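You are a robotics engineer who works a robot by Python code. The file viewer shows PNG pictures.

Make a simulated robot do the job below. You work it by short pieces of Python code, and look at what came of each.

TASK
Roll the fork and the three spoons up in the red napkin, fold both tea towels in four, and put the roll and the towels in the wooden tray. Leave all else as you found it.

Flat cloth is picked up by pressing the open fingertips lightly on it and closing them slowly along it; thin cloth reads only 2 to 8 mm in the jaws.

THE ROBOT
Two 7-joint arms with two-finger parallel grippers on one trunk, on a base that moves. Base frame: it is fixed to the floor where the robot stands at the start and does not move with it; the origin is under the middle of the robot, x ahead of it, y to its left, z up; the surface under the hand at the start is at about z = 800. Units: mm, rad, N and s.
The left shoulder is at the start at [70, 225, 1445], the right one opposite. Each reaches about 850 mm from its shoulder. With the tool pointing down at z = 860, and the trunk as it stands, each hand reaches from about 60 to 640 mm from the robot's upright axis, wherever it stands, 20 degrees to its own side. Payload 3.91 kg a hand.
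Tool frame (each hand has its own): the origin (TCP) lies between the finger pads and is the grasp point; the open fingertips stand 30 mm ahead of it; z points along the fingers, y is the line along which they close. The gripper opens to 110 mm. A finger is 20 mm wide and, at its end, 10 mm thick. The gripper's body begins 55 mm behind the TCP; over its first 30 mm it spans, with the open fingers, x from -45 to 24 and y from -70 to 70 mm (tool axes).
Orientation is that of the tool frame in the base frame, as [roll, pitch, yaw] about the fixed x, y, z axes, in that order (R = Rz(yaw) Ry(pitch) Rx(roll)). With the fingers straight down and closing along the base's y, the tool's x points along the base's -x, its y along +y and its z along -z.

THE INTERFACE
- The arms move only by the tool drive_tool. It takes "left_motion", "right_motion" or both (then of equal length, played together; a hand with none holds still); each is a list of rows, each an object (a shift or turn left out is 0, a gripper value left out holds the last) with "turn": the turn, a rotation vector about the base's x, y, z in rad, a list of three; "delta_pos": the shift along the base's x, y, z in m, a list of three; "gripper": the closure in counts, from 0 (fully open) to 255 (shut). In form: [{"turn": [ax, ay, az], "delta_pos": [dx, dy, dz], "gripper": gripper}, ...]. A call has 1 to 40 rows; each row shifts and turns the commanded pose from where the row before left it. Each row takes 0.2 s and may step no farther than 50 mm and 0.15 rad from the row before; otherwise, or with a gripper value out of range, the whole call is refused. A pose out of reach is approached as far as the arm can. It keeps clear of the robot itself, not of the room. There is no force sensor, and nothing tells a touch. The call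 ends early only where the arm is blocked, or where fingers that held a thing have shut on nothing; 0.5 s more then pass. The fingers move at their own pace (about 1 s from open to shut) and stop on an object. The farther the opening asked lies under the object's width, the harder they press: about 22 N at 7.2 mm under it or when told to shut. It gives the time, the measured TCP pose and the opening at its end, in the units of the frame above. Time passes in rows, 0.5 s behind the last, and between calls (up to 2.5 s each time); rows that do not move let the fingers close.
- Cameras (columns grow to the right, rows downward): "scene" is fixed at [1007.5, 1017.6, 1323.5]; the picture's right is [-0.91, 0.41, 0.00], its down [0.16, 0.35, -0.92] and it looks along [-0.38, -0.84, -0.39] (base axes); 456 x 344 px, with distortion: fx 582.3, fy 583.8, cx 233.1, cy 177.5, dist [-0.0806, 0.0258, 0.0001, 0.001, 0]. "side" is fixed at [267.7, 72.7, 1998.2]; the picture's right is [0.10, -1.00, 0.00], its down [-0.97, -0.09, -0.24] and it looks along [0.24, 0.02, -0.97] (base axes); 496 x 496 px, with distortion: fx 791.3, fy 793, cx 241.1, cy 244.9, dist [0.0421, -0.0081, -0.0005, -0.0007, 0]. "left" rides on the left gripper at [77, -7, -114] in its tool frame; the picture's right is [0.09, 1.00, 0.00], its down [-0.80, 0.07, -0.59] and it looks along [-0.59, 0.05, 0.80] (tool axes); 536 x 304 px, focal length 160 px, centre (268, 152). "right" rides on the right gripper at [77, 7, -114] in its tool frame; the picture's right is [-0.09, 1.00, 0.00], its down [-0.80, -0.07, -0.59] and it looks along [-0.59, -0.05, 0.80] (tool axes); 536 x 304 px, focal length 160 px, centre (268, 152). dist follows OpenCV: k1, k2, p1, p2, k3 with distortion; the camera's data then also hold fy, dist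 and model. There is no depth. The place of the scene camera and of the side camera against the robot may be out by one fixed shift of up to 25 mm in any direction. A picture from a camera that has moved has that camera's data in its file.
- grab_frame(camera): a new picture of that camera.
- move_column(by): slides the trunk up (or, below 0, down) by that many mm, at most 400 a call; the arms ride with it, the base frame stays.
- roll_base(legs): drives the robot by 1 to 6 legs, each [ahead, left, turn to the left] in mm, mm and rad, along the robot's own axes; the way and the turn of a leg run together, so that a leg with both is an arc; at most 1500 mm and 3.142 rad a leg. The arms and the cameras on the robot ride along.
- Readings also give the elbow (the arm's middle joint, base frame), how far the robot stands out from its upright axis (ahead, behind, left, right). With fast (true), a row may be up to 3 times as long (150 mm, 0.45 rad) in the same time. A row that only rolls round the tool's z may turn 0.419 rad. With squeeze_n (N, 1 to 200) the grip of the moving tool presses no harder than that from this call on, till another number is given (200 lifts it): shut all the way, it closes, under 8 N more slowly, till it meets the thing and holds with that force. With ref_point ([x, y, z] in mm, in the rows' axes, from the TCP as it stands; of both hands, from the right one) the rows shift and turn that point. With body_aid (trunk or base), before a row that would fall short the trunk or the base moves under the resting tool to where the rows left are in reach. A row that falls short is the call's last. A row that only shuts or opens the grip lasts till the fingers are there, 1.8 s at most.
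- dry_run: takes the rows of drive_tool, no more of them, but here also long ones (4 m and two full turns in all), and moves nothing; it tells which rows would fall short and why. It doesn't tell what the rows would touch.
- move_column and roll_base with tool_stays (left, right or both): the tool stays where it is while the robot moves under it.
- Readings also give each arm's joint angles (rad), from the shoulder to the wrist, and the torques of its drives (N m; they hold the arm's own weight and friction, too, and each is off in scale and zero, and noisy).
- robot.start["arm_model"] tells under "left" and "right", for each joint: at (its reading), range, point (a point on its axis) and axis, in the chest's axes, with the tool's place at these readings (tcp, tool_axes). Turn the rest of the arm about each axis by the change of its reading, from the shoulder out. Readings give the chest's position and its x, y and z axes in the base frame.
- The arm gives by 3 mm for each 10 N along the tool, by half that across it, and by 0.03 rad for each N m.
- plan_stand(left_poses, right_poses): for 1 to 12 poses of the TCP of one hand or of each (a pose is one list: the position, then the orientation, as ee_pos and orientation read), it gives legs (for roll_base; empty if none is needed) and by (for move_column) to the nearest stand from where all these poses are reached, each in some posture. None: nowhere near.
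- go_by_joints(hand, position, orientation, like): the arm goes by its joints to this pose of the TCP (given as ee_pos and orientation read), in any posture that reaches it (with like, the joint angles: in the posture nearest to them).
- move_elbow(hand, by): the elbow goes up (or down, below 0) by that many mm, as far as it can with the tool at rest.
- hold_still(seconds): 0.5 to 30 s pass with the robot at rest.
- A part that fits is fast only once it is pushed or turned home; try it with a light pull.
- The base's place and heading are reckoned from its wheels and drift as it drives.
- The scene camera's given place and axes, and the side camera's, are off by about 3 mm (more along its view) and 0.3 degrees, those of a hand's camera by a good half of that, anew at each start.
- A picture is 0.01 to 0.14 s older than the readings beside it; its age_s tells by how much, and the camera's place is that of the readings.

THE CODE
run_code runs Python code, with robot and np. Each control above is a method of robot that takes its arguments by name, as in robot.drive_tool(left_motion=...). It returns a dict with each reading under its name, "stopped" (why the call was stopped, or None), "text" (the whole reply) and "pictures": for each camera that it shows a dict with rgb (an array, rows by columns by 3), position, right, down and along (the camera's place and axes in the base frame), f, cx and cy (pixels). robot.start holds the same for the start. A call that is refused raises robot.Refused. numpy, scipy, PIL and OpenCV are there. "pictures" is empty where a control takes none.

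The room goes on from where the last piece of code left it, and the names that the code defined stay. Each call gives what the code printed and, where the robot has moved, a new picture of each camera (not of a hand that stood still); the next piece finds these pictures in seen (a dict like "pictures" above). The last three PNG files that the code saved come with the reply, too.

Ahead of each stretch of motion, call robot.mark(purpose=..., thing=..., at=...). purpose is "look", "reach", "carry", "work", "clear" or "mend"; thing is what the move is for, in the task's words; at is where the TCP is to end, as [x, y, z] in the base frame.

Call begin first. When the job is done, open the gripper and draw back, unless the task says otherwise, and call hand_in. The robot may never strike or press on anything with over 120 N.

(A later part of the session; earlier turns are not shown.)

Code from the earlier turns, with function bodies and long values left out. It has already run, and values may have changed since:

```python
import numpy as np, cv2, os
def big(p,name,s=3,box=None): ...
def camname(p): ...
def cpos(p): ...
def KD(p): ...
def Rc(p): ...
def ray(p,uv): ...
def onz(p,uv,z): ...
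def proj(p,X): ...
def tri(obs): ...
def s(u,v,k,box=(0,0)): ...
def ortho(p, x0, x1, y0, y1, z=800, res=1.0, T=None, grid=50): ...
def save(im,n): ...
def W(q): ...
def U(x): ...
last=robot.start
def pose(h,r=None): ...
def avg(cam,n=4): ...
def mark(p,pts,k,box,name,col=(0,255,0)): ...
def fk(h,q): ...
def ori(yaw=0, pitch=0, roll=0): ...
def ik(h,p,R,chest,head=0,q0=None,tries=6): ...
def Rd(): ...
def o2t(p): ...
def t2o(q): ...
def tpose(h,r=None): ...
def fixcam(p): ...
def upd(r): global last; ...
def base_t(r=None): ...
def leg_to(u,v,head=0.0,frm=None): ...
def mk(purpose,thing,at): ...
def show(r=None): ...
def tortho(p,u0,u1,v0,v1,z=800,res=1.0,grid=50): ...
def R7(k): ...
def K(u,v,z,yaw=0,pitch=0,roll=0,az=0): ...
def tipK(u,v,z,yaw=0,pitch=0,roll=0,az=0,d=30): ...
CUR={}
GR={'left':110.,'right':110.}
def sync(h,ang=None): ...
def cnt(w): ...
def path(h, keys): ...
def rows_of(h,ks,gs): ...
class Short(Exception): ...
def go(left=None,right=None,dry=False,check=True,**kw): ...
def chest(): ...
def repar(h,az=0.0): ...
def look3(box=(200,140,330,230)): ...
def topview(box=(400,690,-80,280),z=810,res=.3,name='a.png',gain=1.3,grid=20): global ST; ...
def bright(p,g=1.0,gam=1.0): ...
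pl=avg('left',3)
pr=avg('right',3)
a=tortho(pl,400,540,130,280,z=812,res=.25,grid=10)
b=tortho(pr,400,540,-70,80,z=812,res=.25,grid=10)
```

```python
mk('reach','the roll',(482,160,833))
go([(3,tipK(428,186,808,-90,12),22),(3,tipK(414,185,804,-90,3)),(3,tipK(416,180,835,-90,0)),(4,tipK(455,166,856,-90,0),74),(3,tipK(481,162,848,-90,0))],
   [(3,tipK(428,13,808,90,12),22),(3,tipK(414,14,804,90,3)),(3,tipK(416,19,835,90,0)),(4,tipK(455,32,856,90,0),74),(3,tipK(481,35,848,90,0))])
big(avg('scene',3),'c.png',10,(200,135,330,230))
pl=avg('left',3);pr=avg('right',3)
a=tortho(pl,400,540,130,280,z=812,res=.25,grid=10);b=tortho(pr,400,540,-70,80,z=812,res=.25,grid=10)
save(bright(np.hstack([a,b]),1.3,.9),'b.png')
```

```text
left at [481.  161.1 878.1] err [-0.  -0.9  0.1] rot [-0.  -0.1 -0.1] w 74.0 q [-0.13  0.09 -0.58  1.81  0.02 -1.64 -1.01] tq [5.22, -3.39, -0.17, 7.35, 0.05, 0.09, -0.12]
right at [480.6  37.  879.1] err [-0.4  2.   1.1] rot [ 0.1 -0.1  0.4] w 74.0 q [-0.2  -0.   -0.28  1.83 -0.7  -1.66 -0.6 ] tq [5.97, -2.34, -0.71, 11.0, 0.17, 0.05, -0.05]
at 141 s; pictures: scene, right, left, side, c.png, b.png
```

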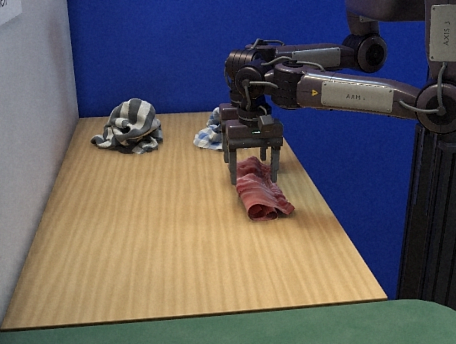

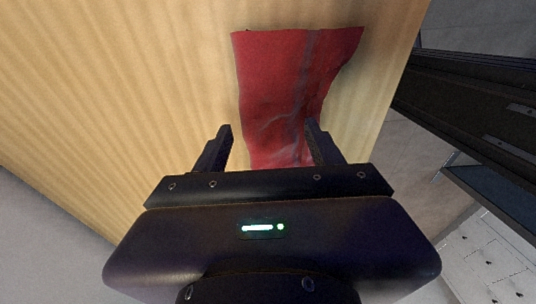

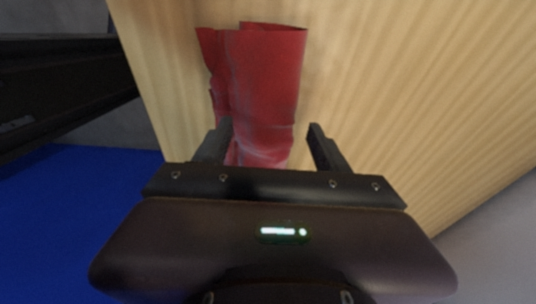

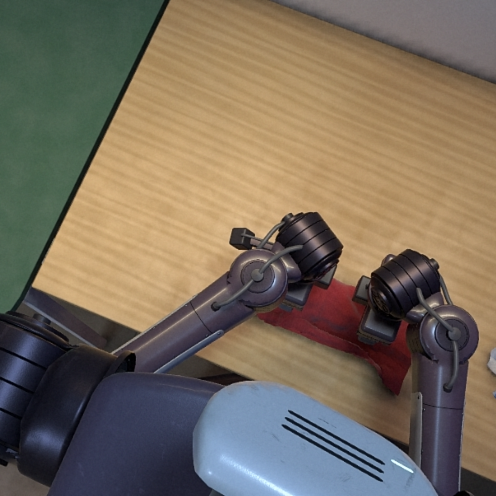

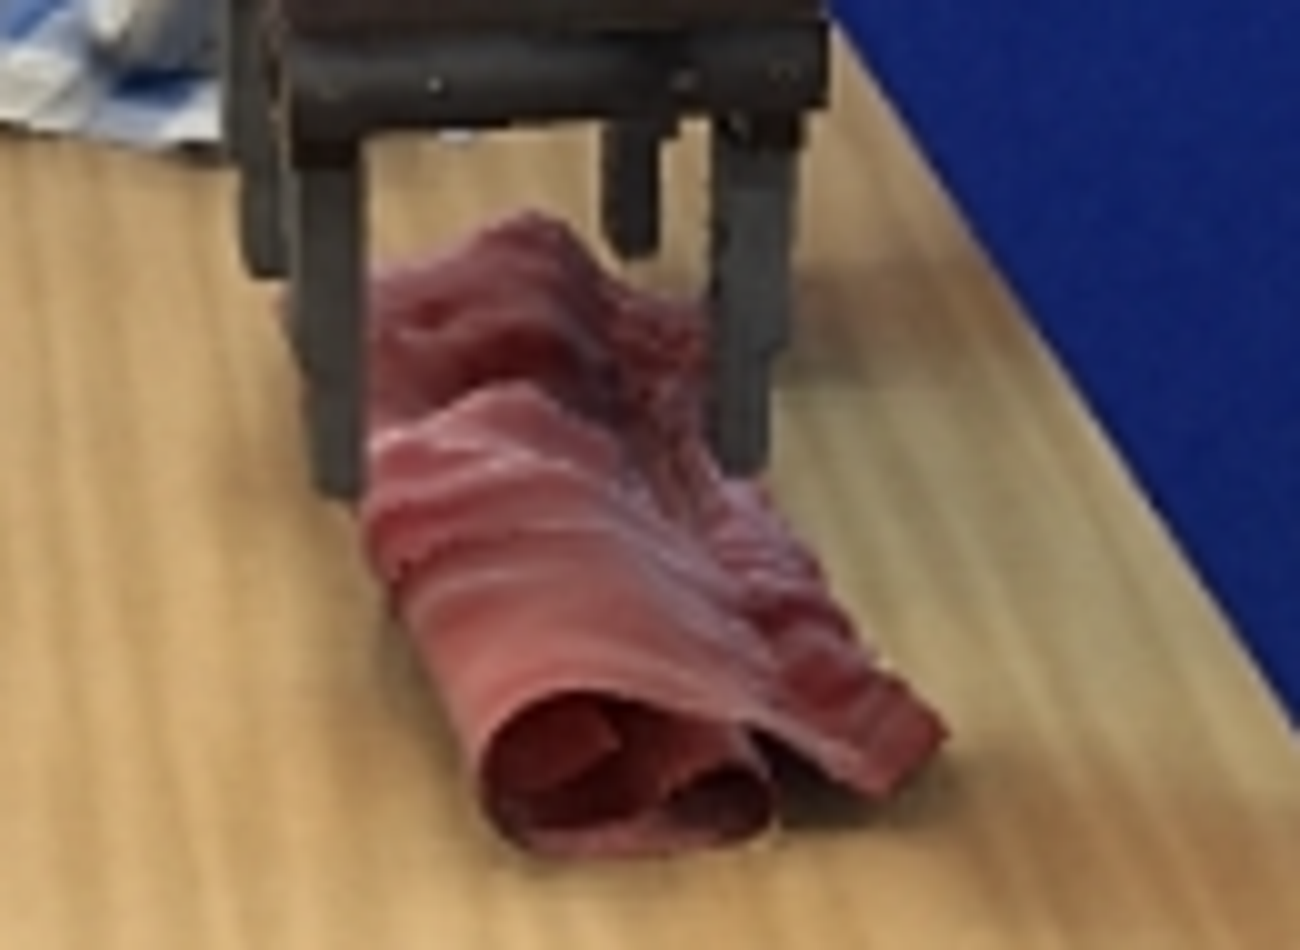

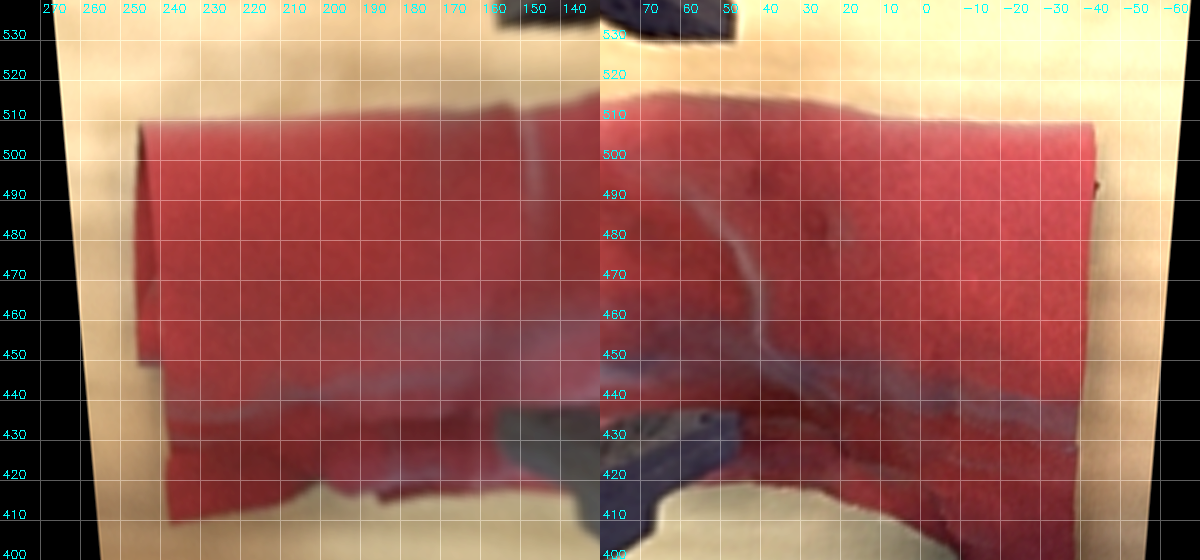

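```python
mk('work','the roll',(474,162,833))
go([(6,tipK(481,162,803,-90,0))],[(6,tipK(482,35,803,90,0))])
go([(5,tipK(473,162,803,-90,0),(30,)),(1,None,0)],[(5,tipK(470,35,803,90,0),(25,)),(1,None,0)],squeeze_n=12)
big(avg('scene',3),'c.png',10,(200,135,330,230));big(bright(avg('left',3),1.3,.8),'a.png',5,(160,0,400,190));big(bright(avg('right',3),1.1,.8),'b.png',5,(150,0,390,190))
```

```text
left at [481.5 161.4 833.1] err [ 0.5 -0.6  0.1] rot [-0.  -0.1 -0.1] w 74.0 q [-0.13  0.09 -0.57  1.68  0.01 -1.52 -1.  ] tq [5.82, -3.72, 0.02, 7.35, 0.06, 0.01, -0.13]
right at [482.1  36.7 834.3] err [0.1 1.7 1.3] rot [ 0.1 -0.1  0.4] w 74.0 q [-0.14  0.09 -0.36  1.69 -0.67 -1.51 -0.54] tq [5.71, -1.87, -0.03, 10.83, 0.15, 0.05, -0.01]
left at [473.2 160.7 834.4] err [ 0.2 -1.3  1.4] rot [ 0.2 -0.  -0. ] w 24.4 q [-0.14  0.1  -0.59  1.7   0.01 -1.52 -0.99] tq [4.16, -2.83, 0.73, 5.81, 0.18, 0.16, -0.04]
right at [470.5  37.5 834.4] err [0.5 2.5 1.4] rot [0.2 0.1 0.2] w 15.2 q [-0.17  0.1  -0.37  1.72 -0.66 -1.51 -0.53] tq [4.22, -0.82, 0.38, 9.98, -0.11, -0.44, -0.27]
at 149 s; pictures: scene, right, left, side, c.png, a.png, b.png
```

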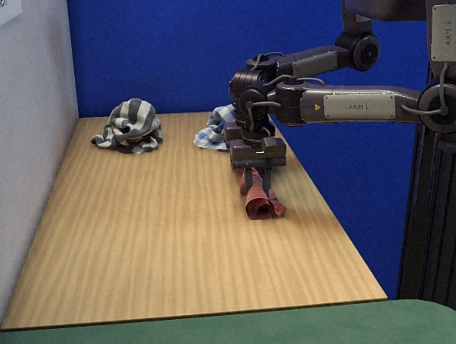

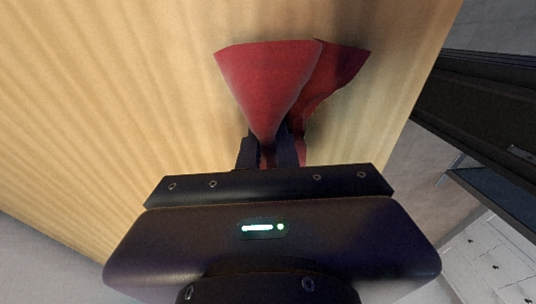

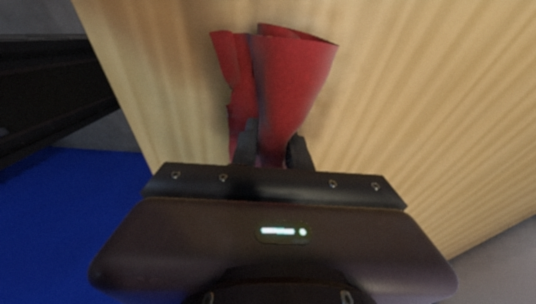

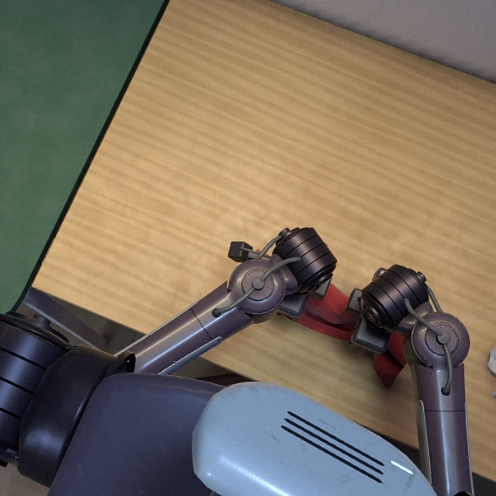

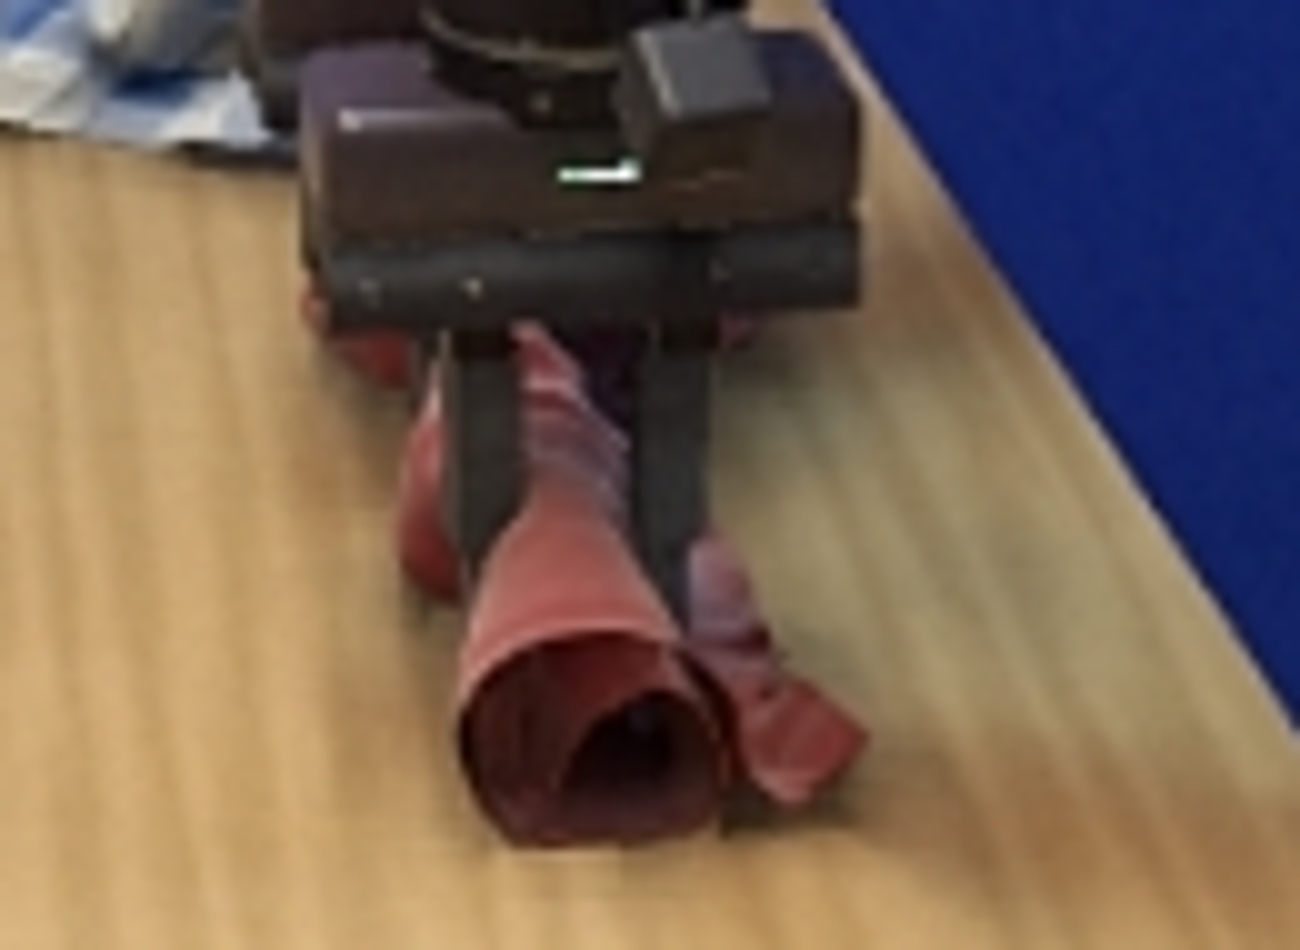

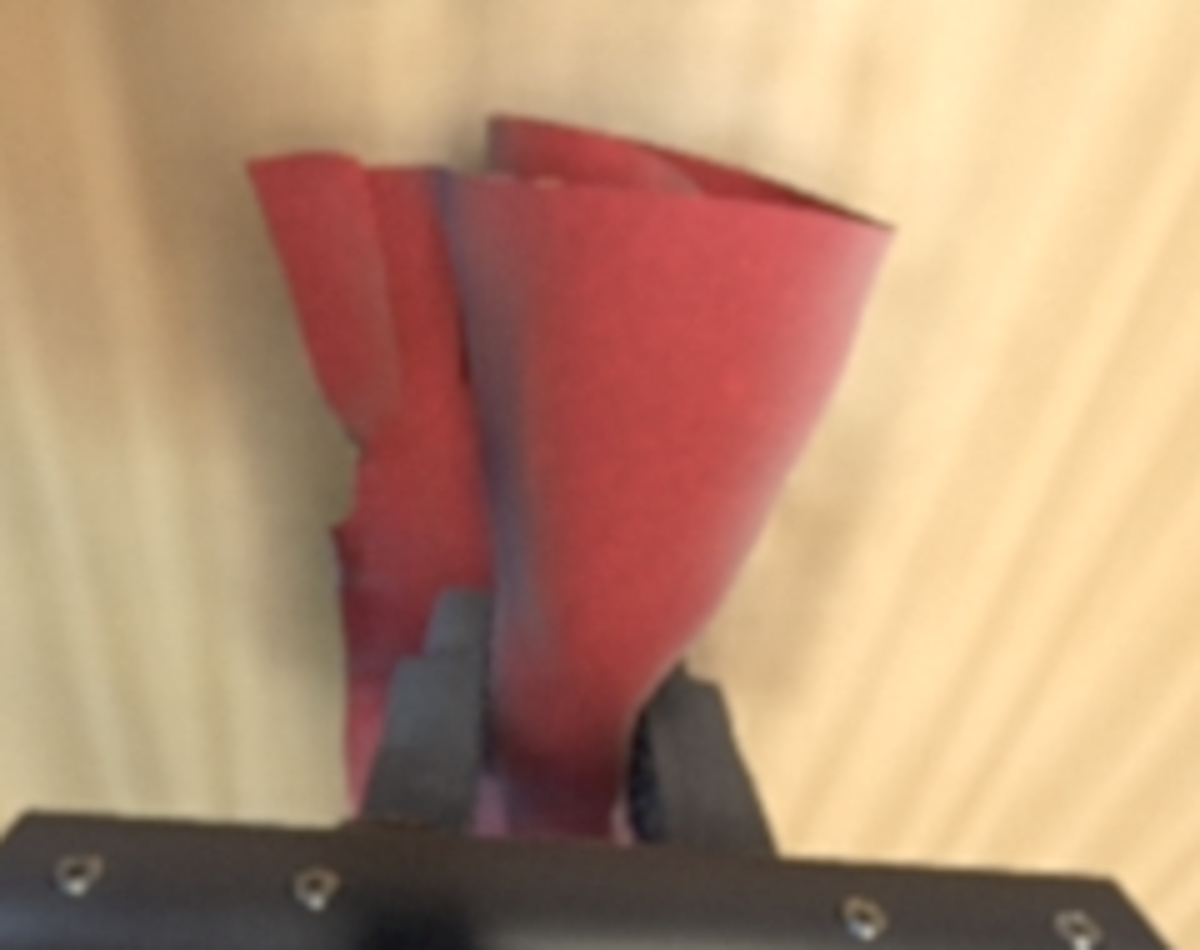

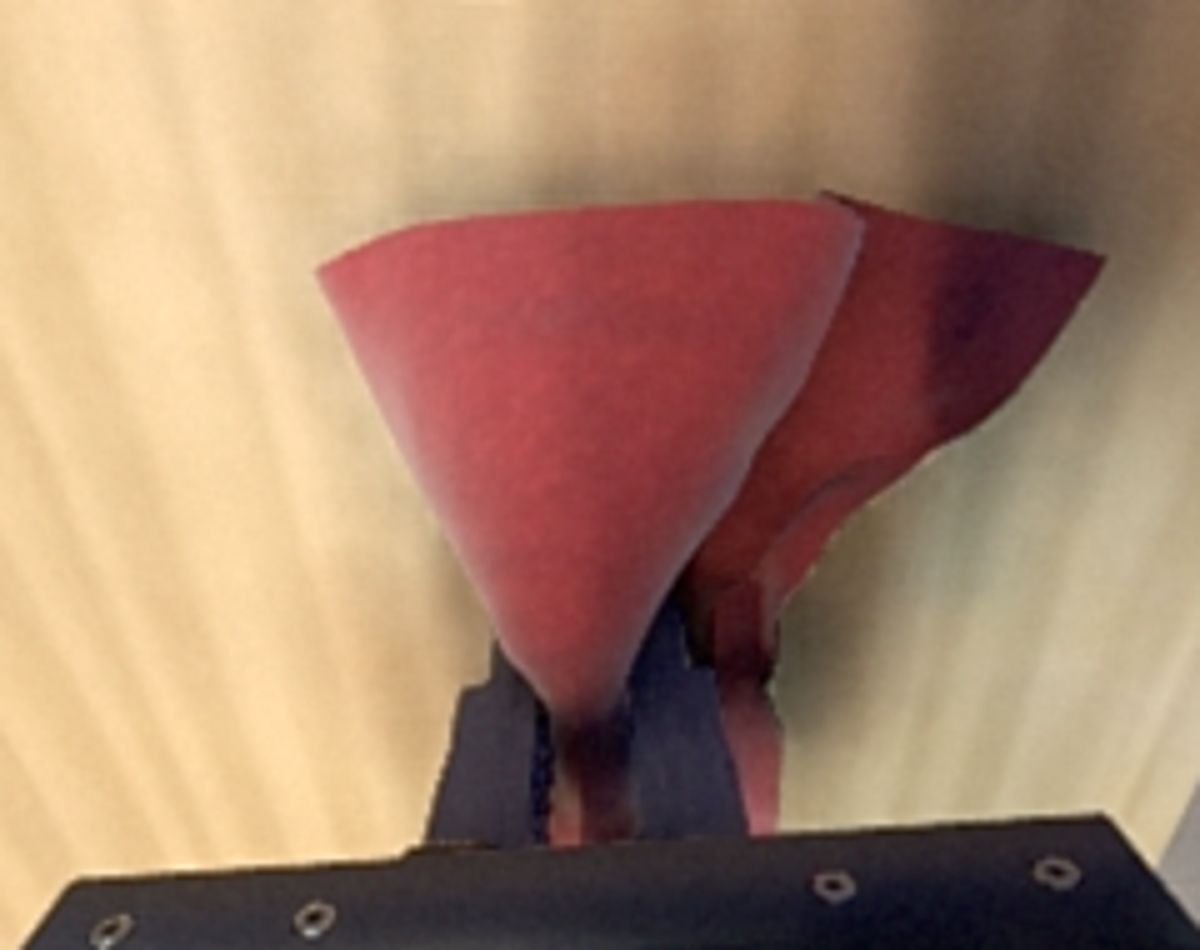

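```python
ch,hd=chest()
for cz in(1360,1290,1230):
  for uu,sft in[(800,0),(830,0),(830,60),(830,120),(860,60)]:
    out=[]
    for h,v,yw in(('left',162,-90),('right',35,90)):
        k=tipK(uu,v+sft,813,yw,30);e,q=ik(h,k[:3],R7(k),np.r_[ch[:2],cz],hd,q0=last[h+'_joint angles'],tries=1);out.append((round(e,1),q.round(2)[[1,3,4,5]]))
    print(cz,uu,sft,out)
```

```text
1360 800 0 [(np.float64(0.0), array([-0.09,  0.71,  0.04, -0.82])), (np.float64(0.0), array([ 0.06,  0.8 , -0.15, -0.83]))]
1360 830 0 [(np.float64(0.0), array([-0.18,  0.36,  0.01, -0.68])), (np.float64(0.0), array([-0.04,  0.53, -0.15, -0.72]))]
1360 830 60 [(np.float64(0.0), array([-0.04,  0.6 , -0.05, -0.75])), (np.float64(1.8), array([-0.27,  0.12, -0.  , -0.59]))]
1360 830 120 [(np.float64(0.0), array([ 0.05,  0.69, -0.12, -0.76])), (np.float64(20.4), array([-0.35,  0.12, -0.  , -0.59]))]
1360 860 60 [(np.float64(5.6), array([-0.16,  0.12, -0.  , -0.54])), (np.float64(23.3), array([-0.26,  0.12, -0.  , -0.55]))]
1290 800 0 [(np.float64(0.0), array([-0.03,  1.02,  0.03, -1.05])), (np.float64(0.0), array([ 0.13,  1.08, -0.27, -1.03]))]
1290 830 0 [(np.float64(0.0), array([-0.08,  0.82,  0.  , -0.98])), (np.float64(0.0), array([ 0.07,  0.89, -0.26, -0.97]))]
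1290 830 60 [(np.float64(0.0), array([ 0.01,  0.94, -0.07, -1.  ])), (np.float64(0.0), array([-0.05,  0.75, -0.19, -0.95]))]
1290 830 120 [(np.float64(0.0), array([ 0.08,  1.  , -0.16, -1.  ])), (np.float64(0.0), array([-0.23,  0.48, -0.12, -0.89]))]
1290 860 60 [(np.float64(0.0), array([-0.04,  0.71, -0.08, -0.92])), (np.float64(0.0), array([-0.17,  0.42, -0.15, -0.82]))]
1230 800 0 [(np.float64(0.0), array([-0.02,  1.19,  0.  , -1.22])), (np.float64(0.0), array([ 0.13,  1.23, -0.4 , -1.19]))]
1230 830 0 [(np.float64(0.0), array([-0.06,  1.02, -0.01, -1.16])), (np.float64(0.0), array([ 0.09,  1.07, -0.37, -1.13]))]
1230 830 60 [(np.float64(0.0), array([ 0.01,  1.12, -0.09, -1.17])), (np.float64(0.0), array([-0.01,  0.95, -0.29, -1.13]))]
1230 830 120 [(np.float64(0.0), array([ 0.07,  1.18, -0.18, -1.17])), (np.float64(0.0), array([-0.15,  0.77, -0.21, -1.09]))]
1230 860 60 [(np.float64(0.0), array([-0.02,  0.93, -0.1 , -1.1 ])), (np.float64(0.0), array([-0.08,  0.73, -0.25, -1.04]))]
at 149 s; pictures: none, as the robot has not moved
```

```python
mk('work','the roll, turned onto its seam',(810,187,840))
go([(4,tipK(480,162,835,-90,3)),(10,tipK(740,180,880,-90,35)),(7,tipK(866,187,865,-90,62))],
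   [(4,tipK(477,35,835,90,3)),(10,tipK(737,53,880,90,35)),(7,tipK(864,60,865,90,62))])
big(avg('scene',3),'c.png',10,(50,120,180,230));big(bright(avg('left',3),1.3,.8),'a.png',5,(160,0,400,190));big(bright(avg('right',3),1.1,.8),'b.png',5,(150,0,390,190))
```

```text
left at [840.7 186.3 877.7] err [ 1.2 -0.7 -1.4] rot [ 0.2 -0.  -0.1] w 17.8 q [ 0.6   0.01 -0.89  0.7   0.39 -0.34 -0.88] tq [16.89, -3.79, 2.69, 6.77, 1.2, 1.19, -0.18]
right at [838.4  61.9 879. ] err [ 0.9  1.9 -0.1] rot [-0.2 -0.3  0.2] w 10.7 q [ 0.73  0.07 -1.31  0.68  0.37 -0.48 -0.47] tq [16.09, -3.03, 3.59, 7.81, 1.39, 0.53, -0.44]
at 155 s; pictures: scene, right, left, side, c.png, a.png, b.png
```

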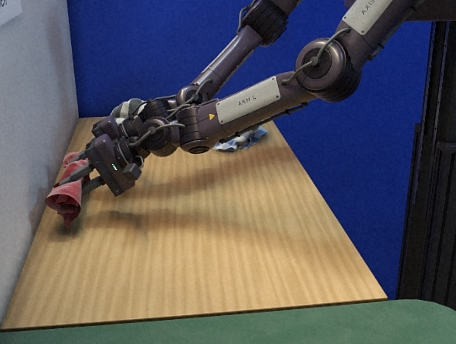

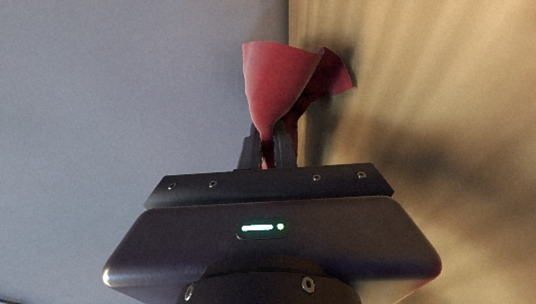

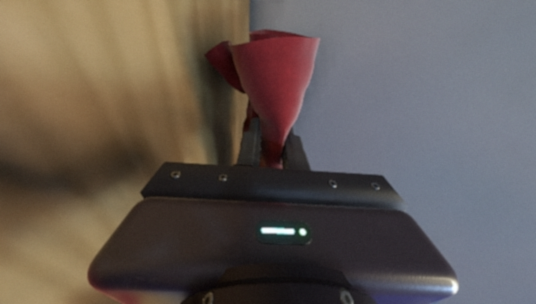

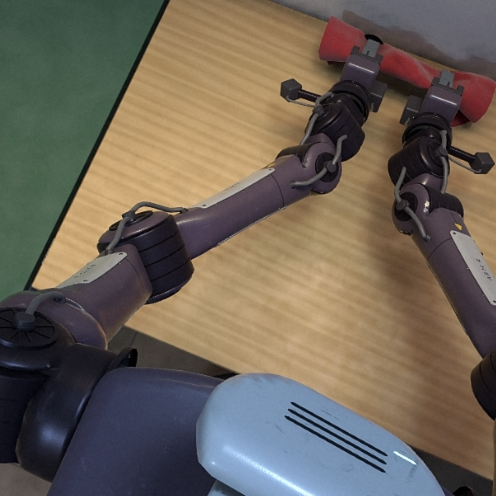

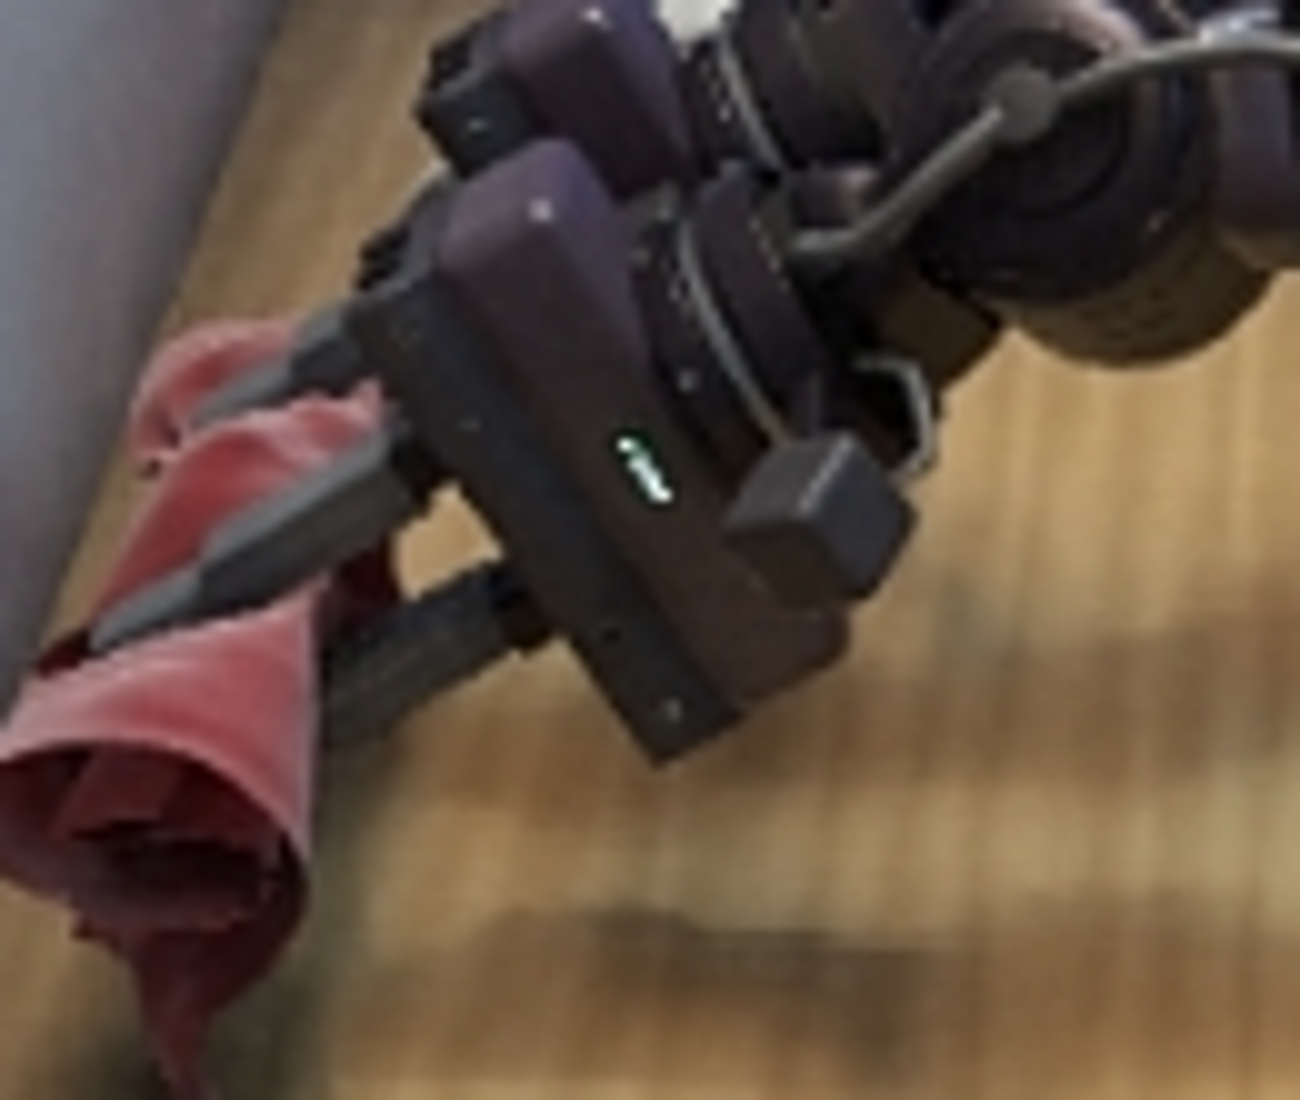

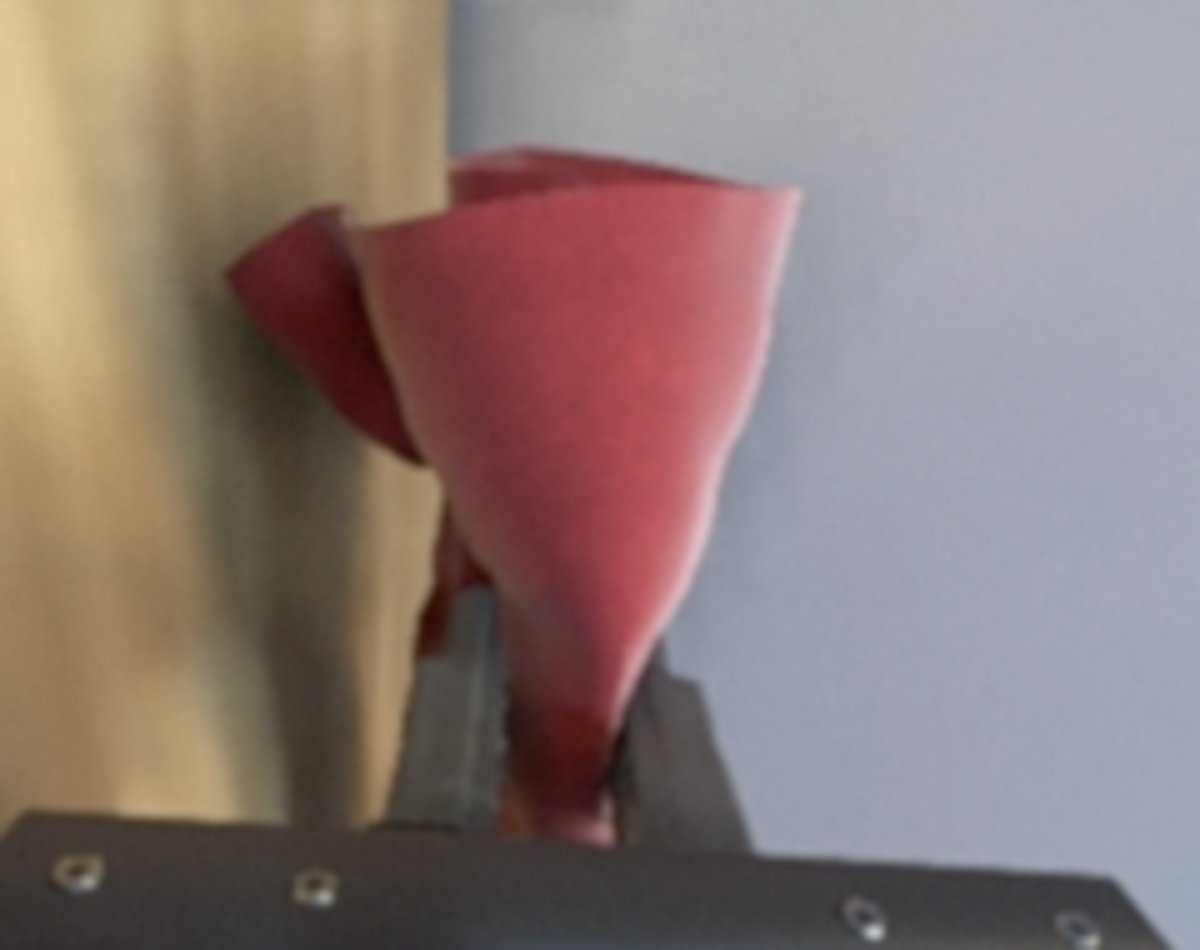

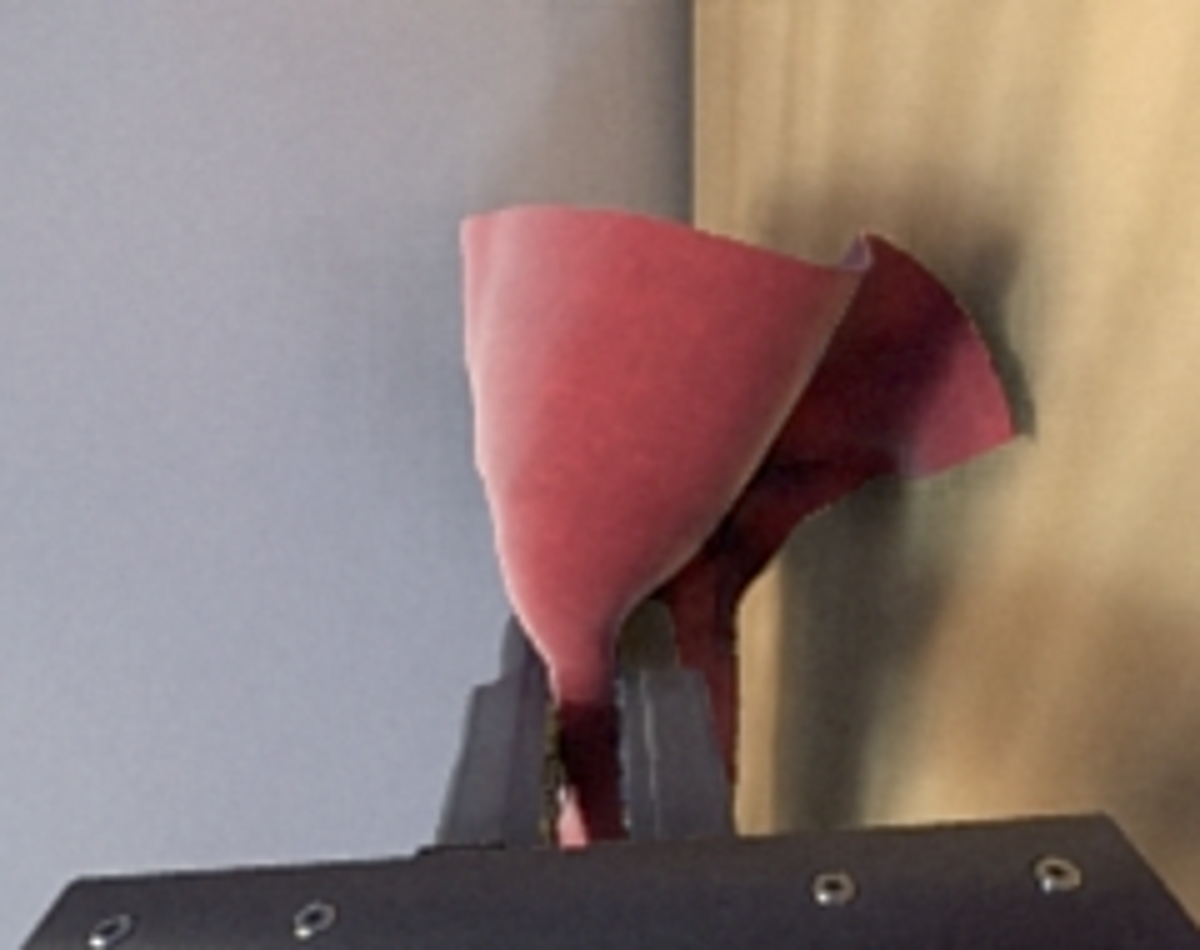

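```python
ST=avg('side',8);big(bright(ST,1.4,.75),'a.png',7,(305,0,496,135));big(bright(avg('scene',8),1.3,.75),'b.png',14,(35,140,115,235))
```

```text
at 155 s; pictures: a.png, b.png
```

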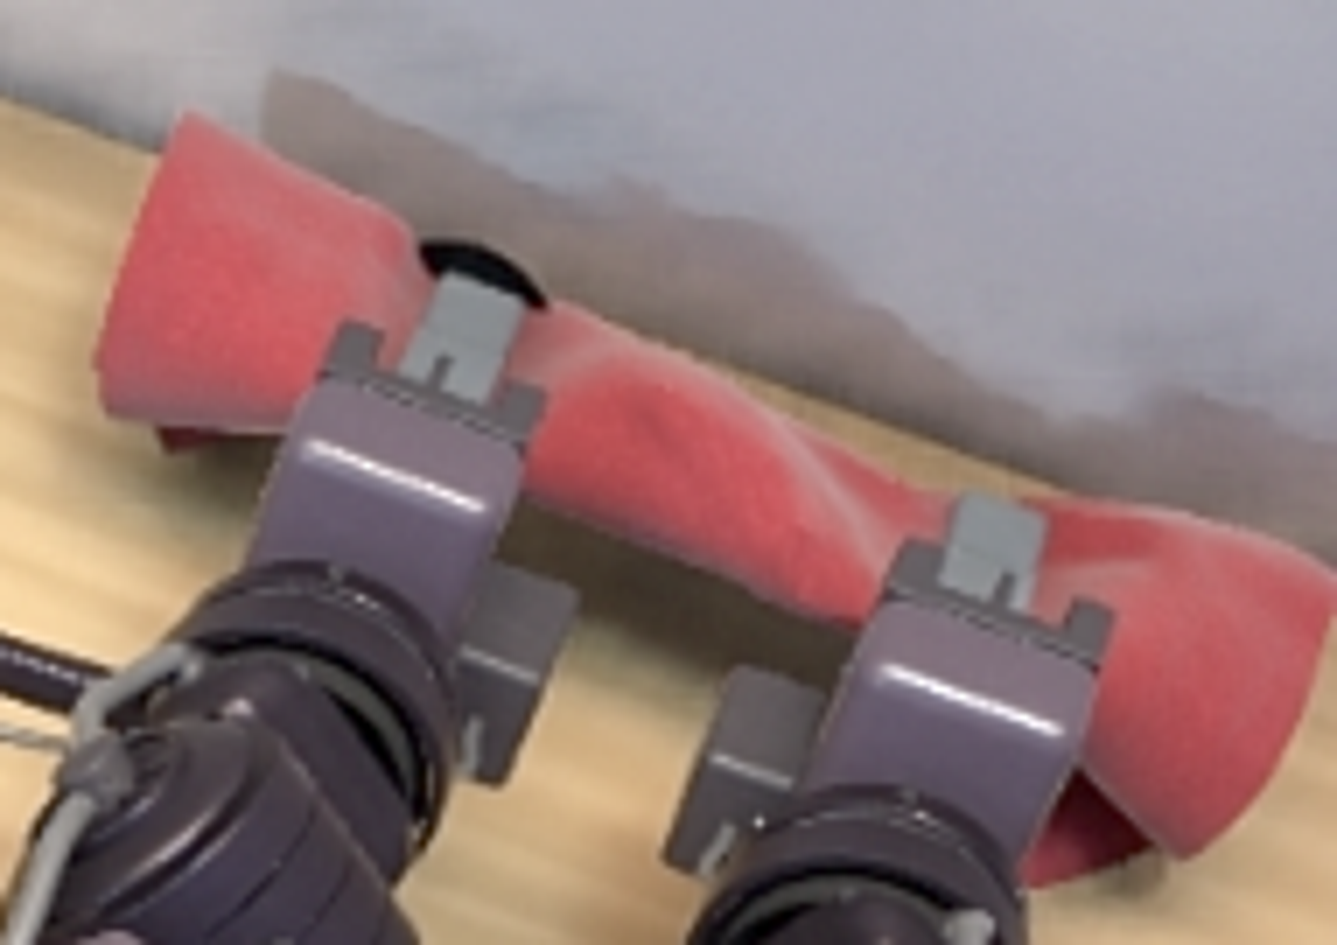

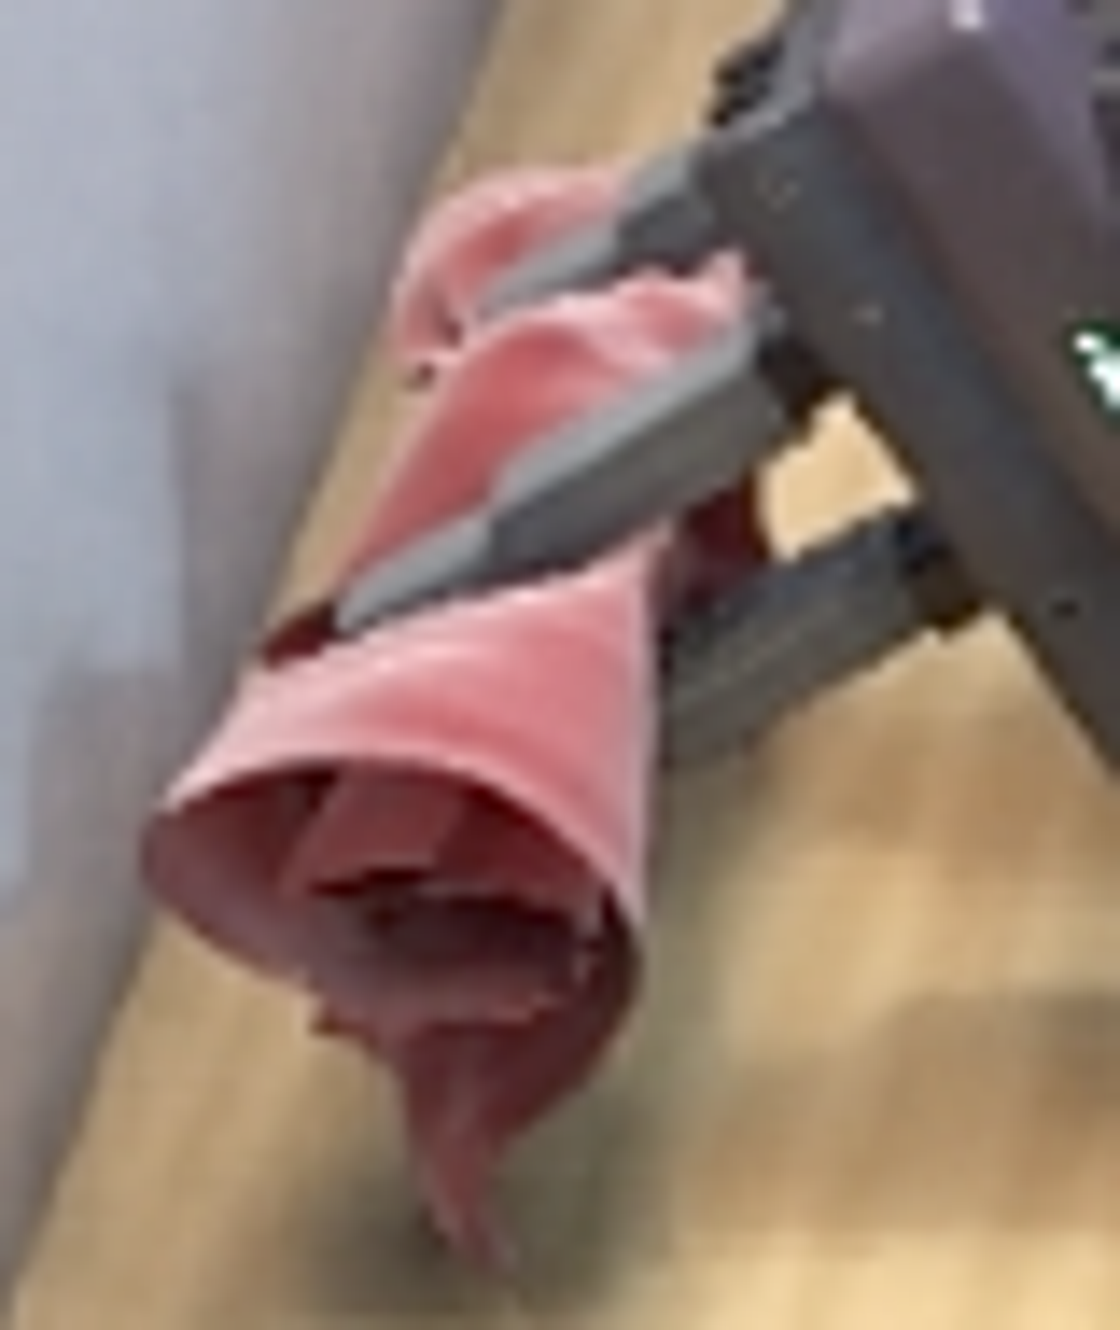

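```python
mk('carry','the roll',(795,187,838))
go([(4,tipK(852,187,842,-90,60)),(4,tipK(830,187,826,-90,52)),(5,tipK(812,187,816,-90,42))],
   [(4,tipK(850,60,841,90,60)),(4,tipK(828,60,824,90,52)),(5,tipK(810,60,813.5,90,42))])
big(bright(avg('scene',3),1.3,.75),'a.png',12,(50,140,140,235))
mk('clear','the roll',(800,187,850))
# open with the near finger at rest
d=np.array([np.cos(np.radians(42)),0,np.sin(np.radians(42))])
kl=CUR['left'].copy();kl[:3]+=d*18;kr=CUR['right'].copy();kr[:3]+=d*21
GR['left']=18;GR['right']=11
go([(6,kl,(54,)),(2,None)],[(6,kr,(54,)),(2,None)],squeeze_n=200)
big(bright(avg('scene',3),1.3,.75),'b.png',12,(50,140,140,235));big(bright(avg('side',3),1.4,.75),'c.png',7,(305,0,496,150))
```

```text
left at [792.4 186.2 837. ] err [ 0.5 -0.8 -1.3] rot [ 0.1 -0.3  0.2] w 17.8 q [ 0.53  0.05 -0.77  0.84  0.14 -0.65 -0.89] tq [16.69, -3.52, 2.77, 6.78, 0.85, 0.91, -0.13]
right at [790.4  62.9 838.6] err [0.5 2.9 2.8] rot [-0.2 -0.6  0.3] w 11.5 q [ 0.68  0.13 -1.12  0.84  0.01 -0.69 -0.46] tq [11.63, -2.64, 3.58, 6.2, -0.18, 0.02, -0.16]
left at [805.7 185.9 850.8] err [ 0.4 -1.1  0.5] rot [-0.   0.1  0.2] w 54.0 q [ 0.56  0.04 -0.75  0.84  0.11 -0.68 -0.89] tq [15.85, -2.87, 2.62, 6.21, 0.78, 0.62, -0.11]
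right at [805.3  61.4 851.2] err [-0.2  1.4  1.4] rot [-0.   0.2  0.4] w 53.6 q [ 0.71  0.12 -1.09  0.82 -0.05 -0.69 -0.46] tq [15.9, -2.19, 4.92, 8.26, 1.43, 0.29, -0.1]
at 161 s; pictures: scene, right, left, side, a.png, b.png, c.png
```

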